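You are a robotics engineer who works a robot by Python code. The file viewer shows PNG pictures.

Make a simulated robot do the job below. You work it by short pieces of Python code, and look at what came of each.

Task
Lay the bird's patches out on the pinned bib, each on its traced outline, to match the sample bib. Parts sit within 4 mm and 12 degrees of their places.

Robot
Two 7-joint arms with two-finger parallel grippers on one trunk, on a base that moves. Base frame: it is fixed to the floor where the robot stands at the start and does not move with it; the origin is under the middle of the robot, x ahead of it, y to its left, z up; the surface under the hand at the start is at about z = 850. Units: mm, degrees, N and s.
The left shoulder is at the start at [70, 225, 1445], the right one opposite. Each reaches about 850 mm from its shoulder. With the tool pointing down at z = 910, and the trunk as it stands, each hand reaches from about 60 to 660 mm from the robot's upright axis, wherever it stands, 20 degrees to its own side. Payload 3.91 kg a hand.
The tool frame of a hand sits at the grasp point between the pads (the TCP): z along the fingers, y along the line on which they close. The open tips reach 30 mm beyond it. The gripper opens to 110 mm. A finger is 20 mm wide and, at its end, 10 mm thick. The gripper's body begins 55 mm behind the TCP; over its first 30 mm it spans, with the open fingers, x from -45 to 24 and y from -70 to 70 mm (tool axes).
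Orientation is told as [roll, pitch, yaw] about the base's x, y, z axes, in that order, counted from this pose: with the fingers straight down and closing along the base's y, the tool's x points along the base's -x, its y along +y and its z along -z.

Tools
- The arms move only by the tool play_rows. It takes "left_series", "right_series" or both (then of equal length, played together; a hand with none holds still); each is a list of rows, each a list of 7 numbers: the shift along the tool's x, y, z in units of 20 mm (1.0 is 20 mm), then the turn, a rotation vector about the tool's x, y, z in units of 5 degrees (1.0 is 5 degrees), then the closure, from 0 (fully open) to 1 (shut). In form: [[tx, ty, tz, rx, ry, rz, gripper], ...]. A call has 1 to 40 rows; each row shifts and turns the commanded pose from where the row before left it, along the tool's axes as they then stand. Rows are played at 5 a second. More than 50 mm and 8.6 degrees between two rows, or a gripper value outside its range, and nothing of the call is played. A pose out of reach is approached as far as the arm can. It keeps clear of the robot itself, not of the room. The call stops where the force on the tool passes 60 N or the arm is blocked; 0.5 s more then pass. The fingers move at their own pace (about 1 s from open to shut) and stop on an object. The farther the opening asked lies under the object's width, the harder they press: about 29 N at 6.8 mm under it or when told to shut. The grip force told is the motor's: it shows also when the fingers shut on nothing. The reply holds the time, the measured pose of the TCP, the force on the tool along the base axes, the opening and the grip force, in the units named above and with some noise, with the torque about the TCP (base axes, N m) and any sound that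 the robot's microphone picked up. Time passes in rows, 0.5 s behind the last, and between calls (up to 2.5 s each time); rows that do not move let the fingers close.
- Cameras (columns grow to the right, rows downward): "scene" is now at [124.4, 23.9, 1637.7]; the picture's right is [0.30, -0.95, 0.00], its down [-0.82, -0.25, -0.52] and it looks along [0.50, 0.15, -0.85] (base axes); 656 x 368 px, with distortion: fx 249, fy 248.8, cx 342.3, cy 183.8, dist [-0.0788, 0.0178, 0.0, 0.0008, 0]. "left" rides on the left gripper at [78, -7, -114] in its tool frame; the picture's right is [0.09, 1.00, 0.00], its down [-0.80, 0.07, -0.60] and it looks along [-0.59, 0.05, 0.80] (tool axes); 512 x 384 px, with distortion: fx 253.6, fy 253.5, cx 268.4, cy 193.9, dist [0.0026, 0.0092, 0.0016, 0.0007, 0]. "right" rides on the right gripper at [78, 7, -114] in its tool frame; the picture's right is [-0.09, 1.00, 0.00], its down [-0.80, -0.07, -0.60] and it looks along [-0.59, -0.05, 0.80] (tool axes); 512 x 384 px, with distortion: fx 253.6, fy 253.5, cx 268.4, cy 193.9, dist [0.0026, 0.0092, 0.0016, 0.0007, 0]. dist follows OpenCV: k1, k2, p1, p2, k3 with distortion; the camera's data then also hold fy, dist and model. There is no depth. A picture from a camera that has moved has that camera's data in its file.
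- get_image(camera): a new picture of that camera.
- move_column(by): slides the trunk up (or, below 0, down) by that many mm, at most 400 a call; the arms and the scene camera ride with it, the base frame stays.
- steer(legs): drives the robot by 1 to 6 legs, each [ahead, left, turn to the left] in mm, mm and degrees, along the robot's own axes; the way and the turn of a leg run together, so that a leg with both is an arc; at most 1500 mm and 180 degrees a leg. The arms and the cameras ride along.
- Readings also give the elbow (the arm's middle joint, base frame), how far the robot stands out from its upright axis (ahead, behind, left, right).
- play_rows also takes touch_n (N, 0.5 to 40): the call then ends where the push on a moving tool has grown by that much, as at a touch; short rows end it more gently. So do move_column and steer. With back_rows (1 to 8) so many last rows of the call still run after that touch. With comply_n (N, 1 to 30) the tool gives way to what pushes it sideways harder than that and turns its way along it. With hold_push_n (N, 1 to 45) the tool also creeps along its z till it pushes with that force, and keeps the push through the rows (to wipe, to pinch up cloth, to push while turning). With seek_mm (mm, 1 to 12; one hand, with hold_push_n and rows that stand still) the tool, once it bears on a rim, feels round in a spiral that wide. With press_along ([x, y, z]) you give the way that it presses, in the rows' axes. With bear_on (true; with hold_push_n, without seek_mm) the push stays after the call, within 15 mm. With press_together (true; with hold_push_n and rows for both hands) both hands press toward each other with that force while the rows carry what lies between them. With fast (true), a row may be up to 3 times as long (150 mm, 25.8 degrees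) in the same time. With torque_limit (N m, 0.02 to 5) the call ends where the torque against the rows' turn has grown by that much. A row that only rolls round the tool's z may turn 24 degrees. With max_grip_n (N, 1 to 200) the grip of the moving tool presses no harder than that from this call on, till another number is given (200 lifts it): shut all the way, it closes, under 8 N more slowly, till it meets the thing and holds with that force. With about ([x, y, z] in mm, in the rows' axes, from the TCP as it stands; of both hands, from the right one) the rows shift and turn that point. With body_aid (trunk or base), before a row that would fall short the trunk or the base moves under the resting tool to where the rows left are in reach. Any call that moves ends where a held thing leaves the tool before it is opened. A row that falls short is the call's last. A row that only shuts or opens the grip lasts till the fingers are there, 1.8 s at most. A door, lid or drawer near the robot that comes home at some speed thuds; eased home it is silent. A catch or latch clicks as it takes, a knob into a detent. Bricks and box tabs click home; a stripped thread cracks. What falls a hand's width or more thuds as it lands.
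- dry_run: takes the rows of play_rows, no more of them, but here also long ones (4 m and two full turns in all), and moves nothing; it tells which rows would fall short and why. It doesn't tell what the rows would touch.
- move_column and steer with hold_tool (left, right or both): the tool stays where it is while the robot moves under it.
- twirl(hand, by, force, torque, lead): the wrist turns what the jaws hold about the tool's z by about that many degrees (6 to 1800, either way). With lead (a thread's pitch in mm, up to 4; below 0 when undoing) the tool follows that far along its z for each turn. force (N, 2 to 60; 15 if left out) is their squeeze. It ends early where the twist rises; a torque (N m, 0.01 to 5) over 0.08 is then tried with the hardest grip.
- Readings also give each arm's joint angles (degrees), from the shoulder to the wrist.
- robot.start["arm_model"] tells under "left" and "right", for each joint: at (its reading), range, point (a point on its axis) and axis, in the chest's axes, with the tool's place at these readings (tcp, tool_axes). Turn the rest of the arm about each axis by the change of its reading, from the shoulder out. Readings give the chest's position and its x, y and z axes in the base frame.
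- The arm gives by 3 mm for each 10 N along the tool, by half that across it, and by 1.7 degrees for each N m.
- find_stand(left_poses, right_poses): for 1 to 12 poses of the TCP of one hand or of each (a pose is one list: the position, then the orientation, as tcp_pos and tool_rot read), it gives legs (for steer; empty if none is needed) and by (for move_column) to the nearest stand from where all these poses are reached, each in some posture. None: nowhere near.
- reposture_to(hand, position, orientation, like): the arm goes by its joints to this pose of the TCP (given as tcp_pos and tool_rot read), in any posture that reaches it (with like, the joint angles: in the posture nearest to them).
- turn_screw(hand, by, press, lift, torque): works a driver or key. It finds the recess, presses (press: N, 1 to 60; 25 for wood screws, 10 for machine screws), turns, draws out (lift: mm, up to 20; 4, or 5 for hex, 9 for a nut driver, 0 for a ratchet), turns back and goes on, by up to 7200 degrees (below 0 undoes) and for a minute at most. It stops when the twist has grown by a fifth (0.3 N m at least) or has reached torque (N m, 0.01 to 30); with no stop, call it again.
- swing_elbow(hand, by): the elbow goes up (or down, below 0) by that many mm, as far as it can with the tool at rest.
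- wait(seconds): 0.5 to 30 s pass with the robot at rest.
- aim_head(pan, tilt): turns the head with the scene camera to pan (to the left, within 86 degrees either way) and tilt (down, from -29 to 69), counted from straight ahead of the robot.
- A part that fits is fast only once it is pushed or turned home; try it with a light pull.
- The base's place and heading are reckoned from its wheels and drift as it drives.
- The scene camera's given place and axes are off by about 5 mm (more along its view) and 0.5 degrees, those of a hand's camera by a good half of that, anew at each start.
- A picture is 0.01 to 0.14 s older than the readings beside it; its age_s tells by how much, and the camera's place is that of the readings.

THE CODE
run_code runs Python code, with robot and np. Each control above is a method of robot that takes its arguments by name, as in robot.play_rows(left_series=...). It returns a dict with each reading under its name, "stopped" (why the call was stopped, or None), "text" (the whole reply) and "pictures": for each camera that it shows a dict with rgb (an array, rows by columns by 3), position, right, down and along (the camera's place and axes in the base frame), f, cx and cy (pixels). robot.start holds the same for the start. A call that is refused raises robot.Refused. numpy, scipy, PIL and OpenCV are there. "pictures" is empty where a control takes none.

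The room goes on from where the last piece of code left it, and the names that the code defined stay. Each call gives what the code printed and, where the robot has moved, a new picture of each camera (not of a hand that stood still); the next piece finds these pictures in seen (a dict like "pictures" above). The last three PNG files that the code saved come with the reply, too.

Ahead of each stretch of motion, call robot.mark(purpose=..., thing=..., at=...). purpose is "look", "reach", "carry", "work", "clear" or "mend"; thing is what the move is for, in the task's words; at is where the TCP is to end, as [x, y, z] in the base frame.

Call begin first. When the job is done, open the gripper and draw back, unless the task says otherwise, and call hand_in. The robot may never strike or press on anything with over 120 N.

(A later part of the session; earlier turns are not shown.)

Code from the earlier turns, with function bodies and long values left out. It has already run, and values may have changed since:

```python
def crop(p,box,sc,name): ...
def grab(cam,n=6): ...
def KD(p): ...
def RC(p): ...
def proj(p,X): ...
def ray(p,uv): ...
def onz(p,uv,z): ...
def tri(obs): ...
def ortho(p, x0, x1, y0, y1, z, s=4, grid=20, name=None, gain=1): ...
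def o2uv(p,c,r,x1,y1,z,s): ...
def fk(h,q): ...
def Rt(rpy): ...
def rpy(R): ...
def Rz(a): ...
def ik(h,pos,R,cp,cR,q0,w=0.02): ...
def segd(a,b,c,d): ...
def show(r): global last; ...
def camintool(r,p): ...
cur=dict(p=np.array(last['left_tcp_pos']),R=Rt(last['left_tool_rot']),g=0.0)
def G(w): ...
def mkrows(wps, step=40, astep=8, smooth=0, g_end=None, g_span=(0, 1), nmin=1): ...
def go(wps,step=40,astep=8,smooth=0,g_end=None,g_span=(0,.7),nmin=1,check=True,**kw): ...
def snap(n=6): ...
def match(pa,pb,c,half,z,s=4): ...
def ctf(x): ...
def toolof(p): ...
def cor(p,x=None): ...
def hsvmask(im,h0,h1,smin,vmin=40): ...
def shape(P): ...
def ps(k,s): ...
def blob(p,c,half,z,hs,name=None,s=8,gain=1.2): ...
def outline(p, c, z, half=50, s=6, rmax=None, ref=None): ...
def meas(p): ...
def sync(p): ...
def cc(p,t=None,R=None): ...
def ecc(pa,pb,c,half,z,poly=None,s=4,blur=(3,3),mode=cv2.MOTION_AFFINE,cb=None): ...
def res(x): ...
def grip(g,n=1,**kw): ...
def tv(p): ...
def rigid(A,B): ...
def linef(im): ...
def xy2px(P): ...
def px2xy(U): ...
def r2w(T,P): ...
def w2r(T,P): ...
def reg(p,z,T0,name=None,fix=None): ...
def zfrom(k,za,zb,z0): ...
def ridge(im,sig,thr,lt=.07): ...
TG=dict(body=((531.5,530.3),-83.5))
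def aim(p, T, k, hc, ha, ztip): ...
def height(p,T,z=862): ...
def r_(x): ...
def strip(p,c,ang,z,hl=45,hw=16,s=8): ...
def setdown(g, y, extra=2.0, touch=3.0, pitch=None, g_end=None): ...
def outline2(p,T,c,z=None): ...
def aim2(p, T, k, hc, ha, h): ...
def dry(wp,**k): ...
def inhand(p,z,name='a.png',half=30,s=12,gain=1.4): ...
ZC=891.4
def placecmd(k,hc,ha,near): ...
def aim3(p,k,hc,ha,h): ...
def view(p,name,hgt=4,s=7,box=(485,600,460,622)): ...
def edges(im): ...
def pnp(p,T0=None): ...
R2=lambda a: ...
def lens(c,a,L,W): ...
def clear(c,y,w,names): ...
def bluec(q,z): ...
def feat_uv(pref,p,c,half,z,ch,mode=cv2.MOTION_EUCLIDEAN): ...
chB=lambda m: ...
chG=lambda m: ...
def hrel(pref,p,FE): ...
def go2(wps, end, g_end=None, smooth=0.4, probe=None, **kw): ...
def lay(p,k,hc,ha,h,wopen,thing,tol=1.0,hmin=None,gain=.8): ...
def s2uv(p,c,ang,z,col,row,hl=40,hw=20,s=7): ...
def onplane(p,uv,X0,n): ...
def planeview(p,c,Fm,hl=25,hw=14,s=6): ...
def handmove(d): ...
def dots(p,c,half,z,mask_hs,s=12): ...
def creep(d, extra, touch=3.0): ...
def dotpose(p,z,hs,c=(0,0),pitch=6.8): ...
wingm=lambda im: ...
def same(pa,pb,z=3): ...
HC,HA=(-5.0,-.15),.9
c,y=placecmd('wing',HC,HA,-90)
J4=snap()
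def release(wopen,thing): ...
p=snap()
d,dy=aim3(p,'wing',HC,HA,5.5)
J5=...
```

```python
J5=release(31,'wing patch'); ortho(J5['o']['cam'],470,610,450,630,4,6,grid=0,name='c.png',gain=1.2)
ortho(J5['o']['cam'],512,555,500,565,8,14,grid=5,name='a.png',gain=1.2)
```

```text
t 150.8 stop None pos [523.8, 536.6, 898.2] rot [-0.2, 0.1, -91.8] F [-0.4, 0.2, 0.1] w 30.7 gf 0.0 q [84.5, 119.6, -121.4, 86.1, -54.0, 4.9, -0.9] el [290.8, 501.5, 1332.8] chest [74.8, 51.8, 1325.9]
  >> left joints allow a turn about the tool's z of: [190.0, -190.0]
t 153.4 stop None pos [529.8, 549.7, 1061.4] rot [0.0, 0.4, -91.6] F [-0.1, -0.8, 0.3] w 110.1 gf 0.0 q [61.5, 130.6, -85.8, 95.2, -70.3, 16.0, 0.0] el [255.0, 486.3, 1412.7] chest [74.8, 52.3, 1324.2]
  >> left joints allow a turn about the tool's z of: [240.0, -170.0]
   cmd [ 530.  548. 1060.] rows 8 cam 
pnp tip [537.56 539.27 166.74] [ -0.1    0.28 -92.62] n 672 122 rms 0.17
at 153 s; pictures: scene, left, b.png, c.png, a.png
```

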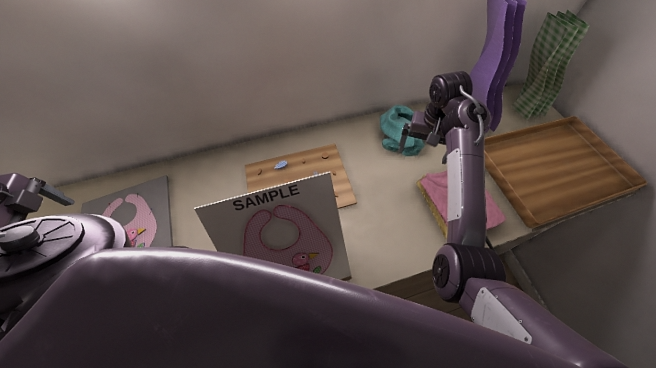

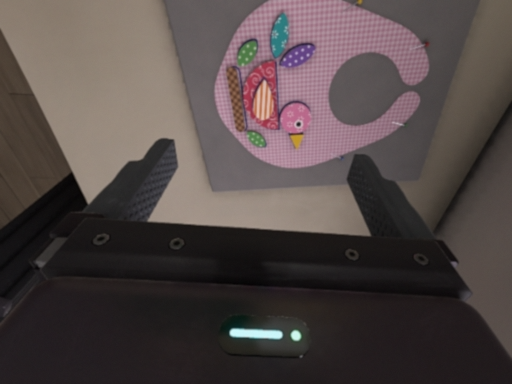

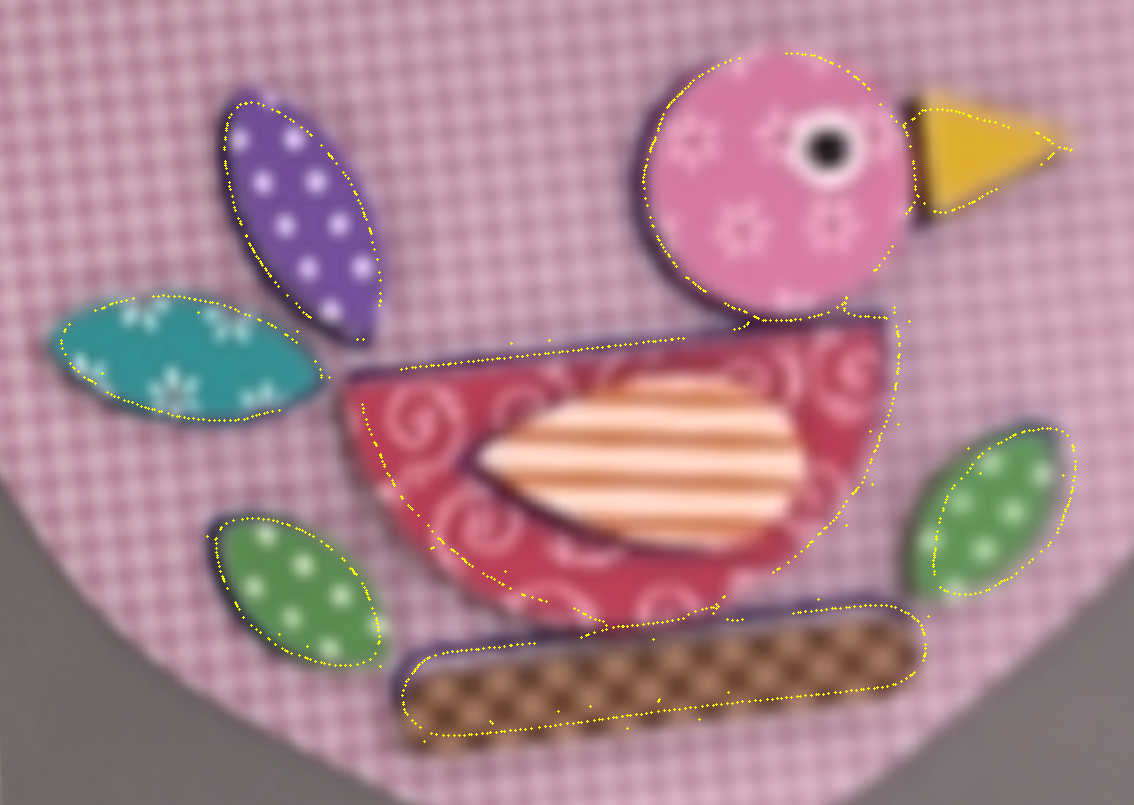

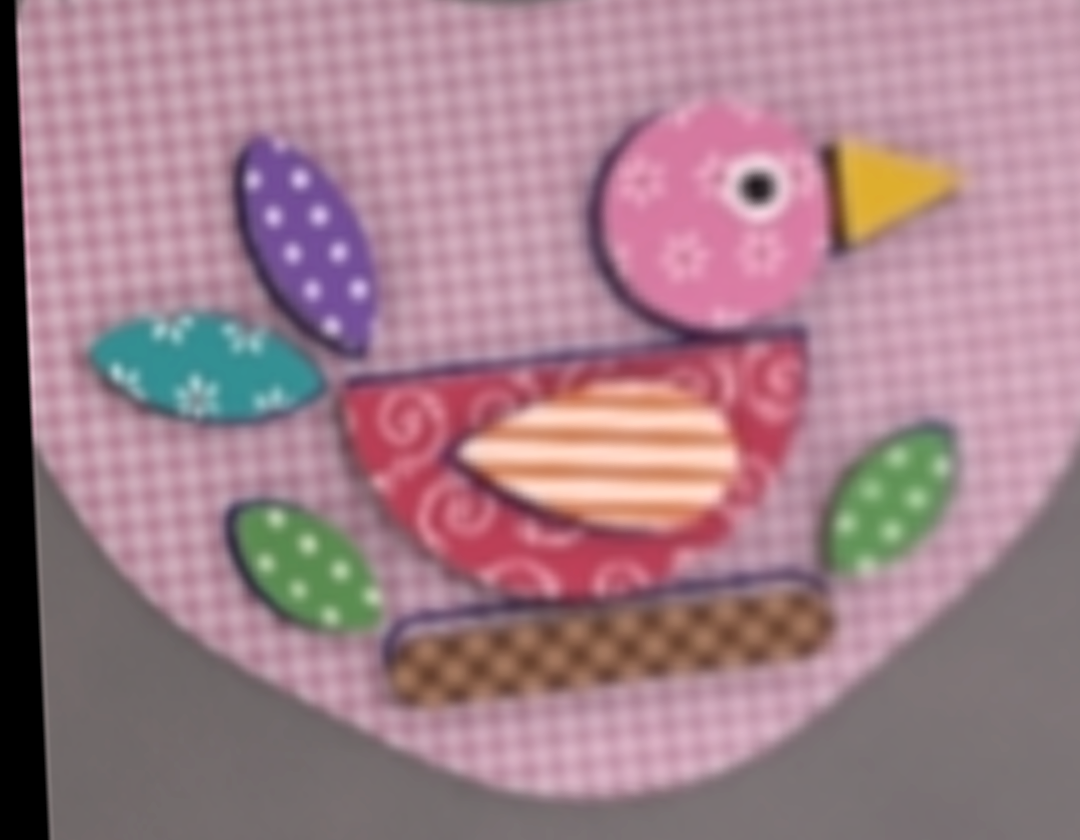

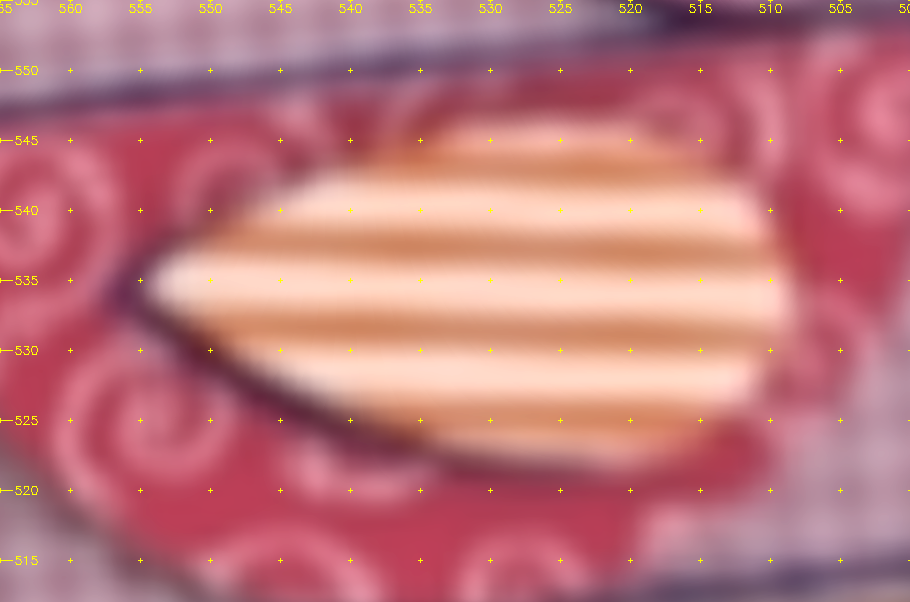

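Request:
hand_in()

```text
Handed in.
```

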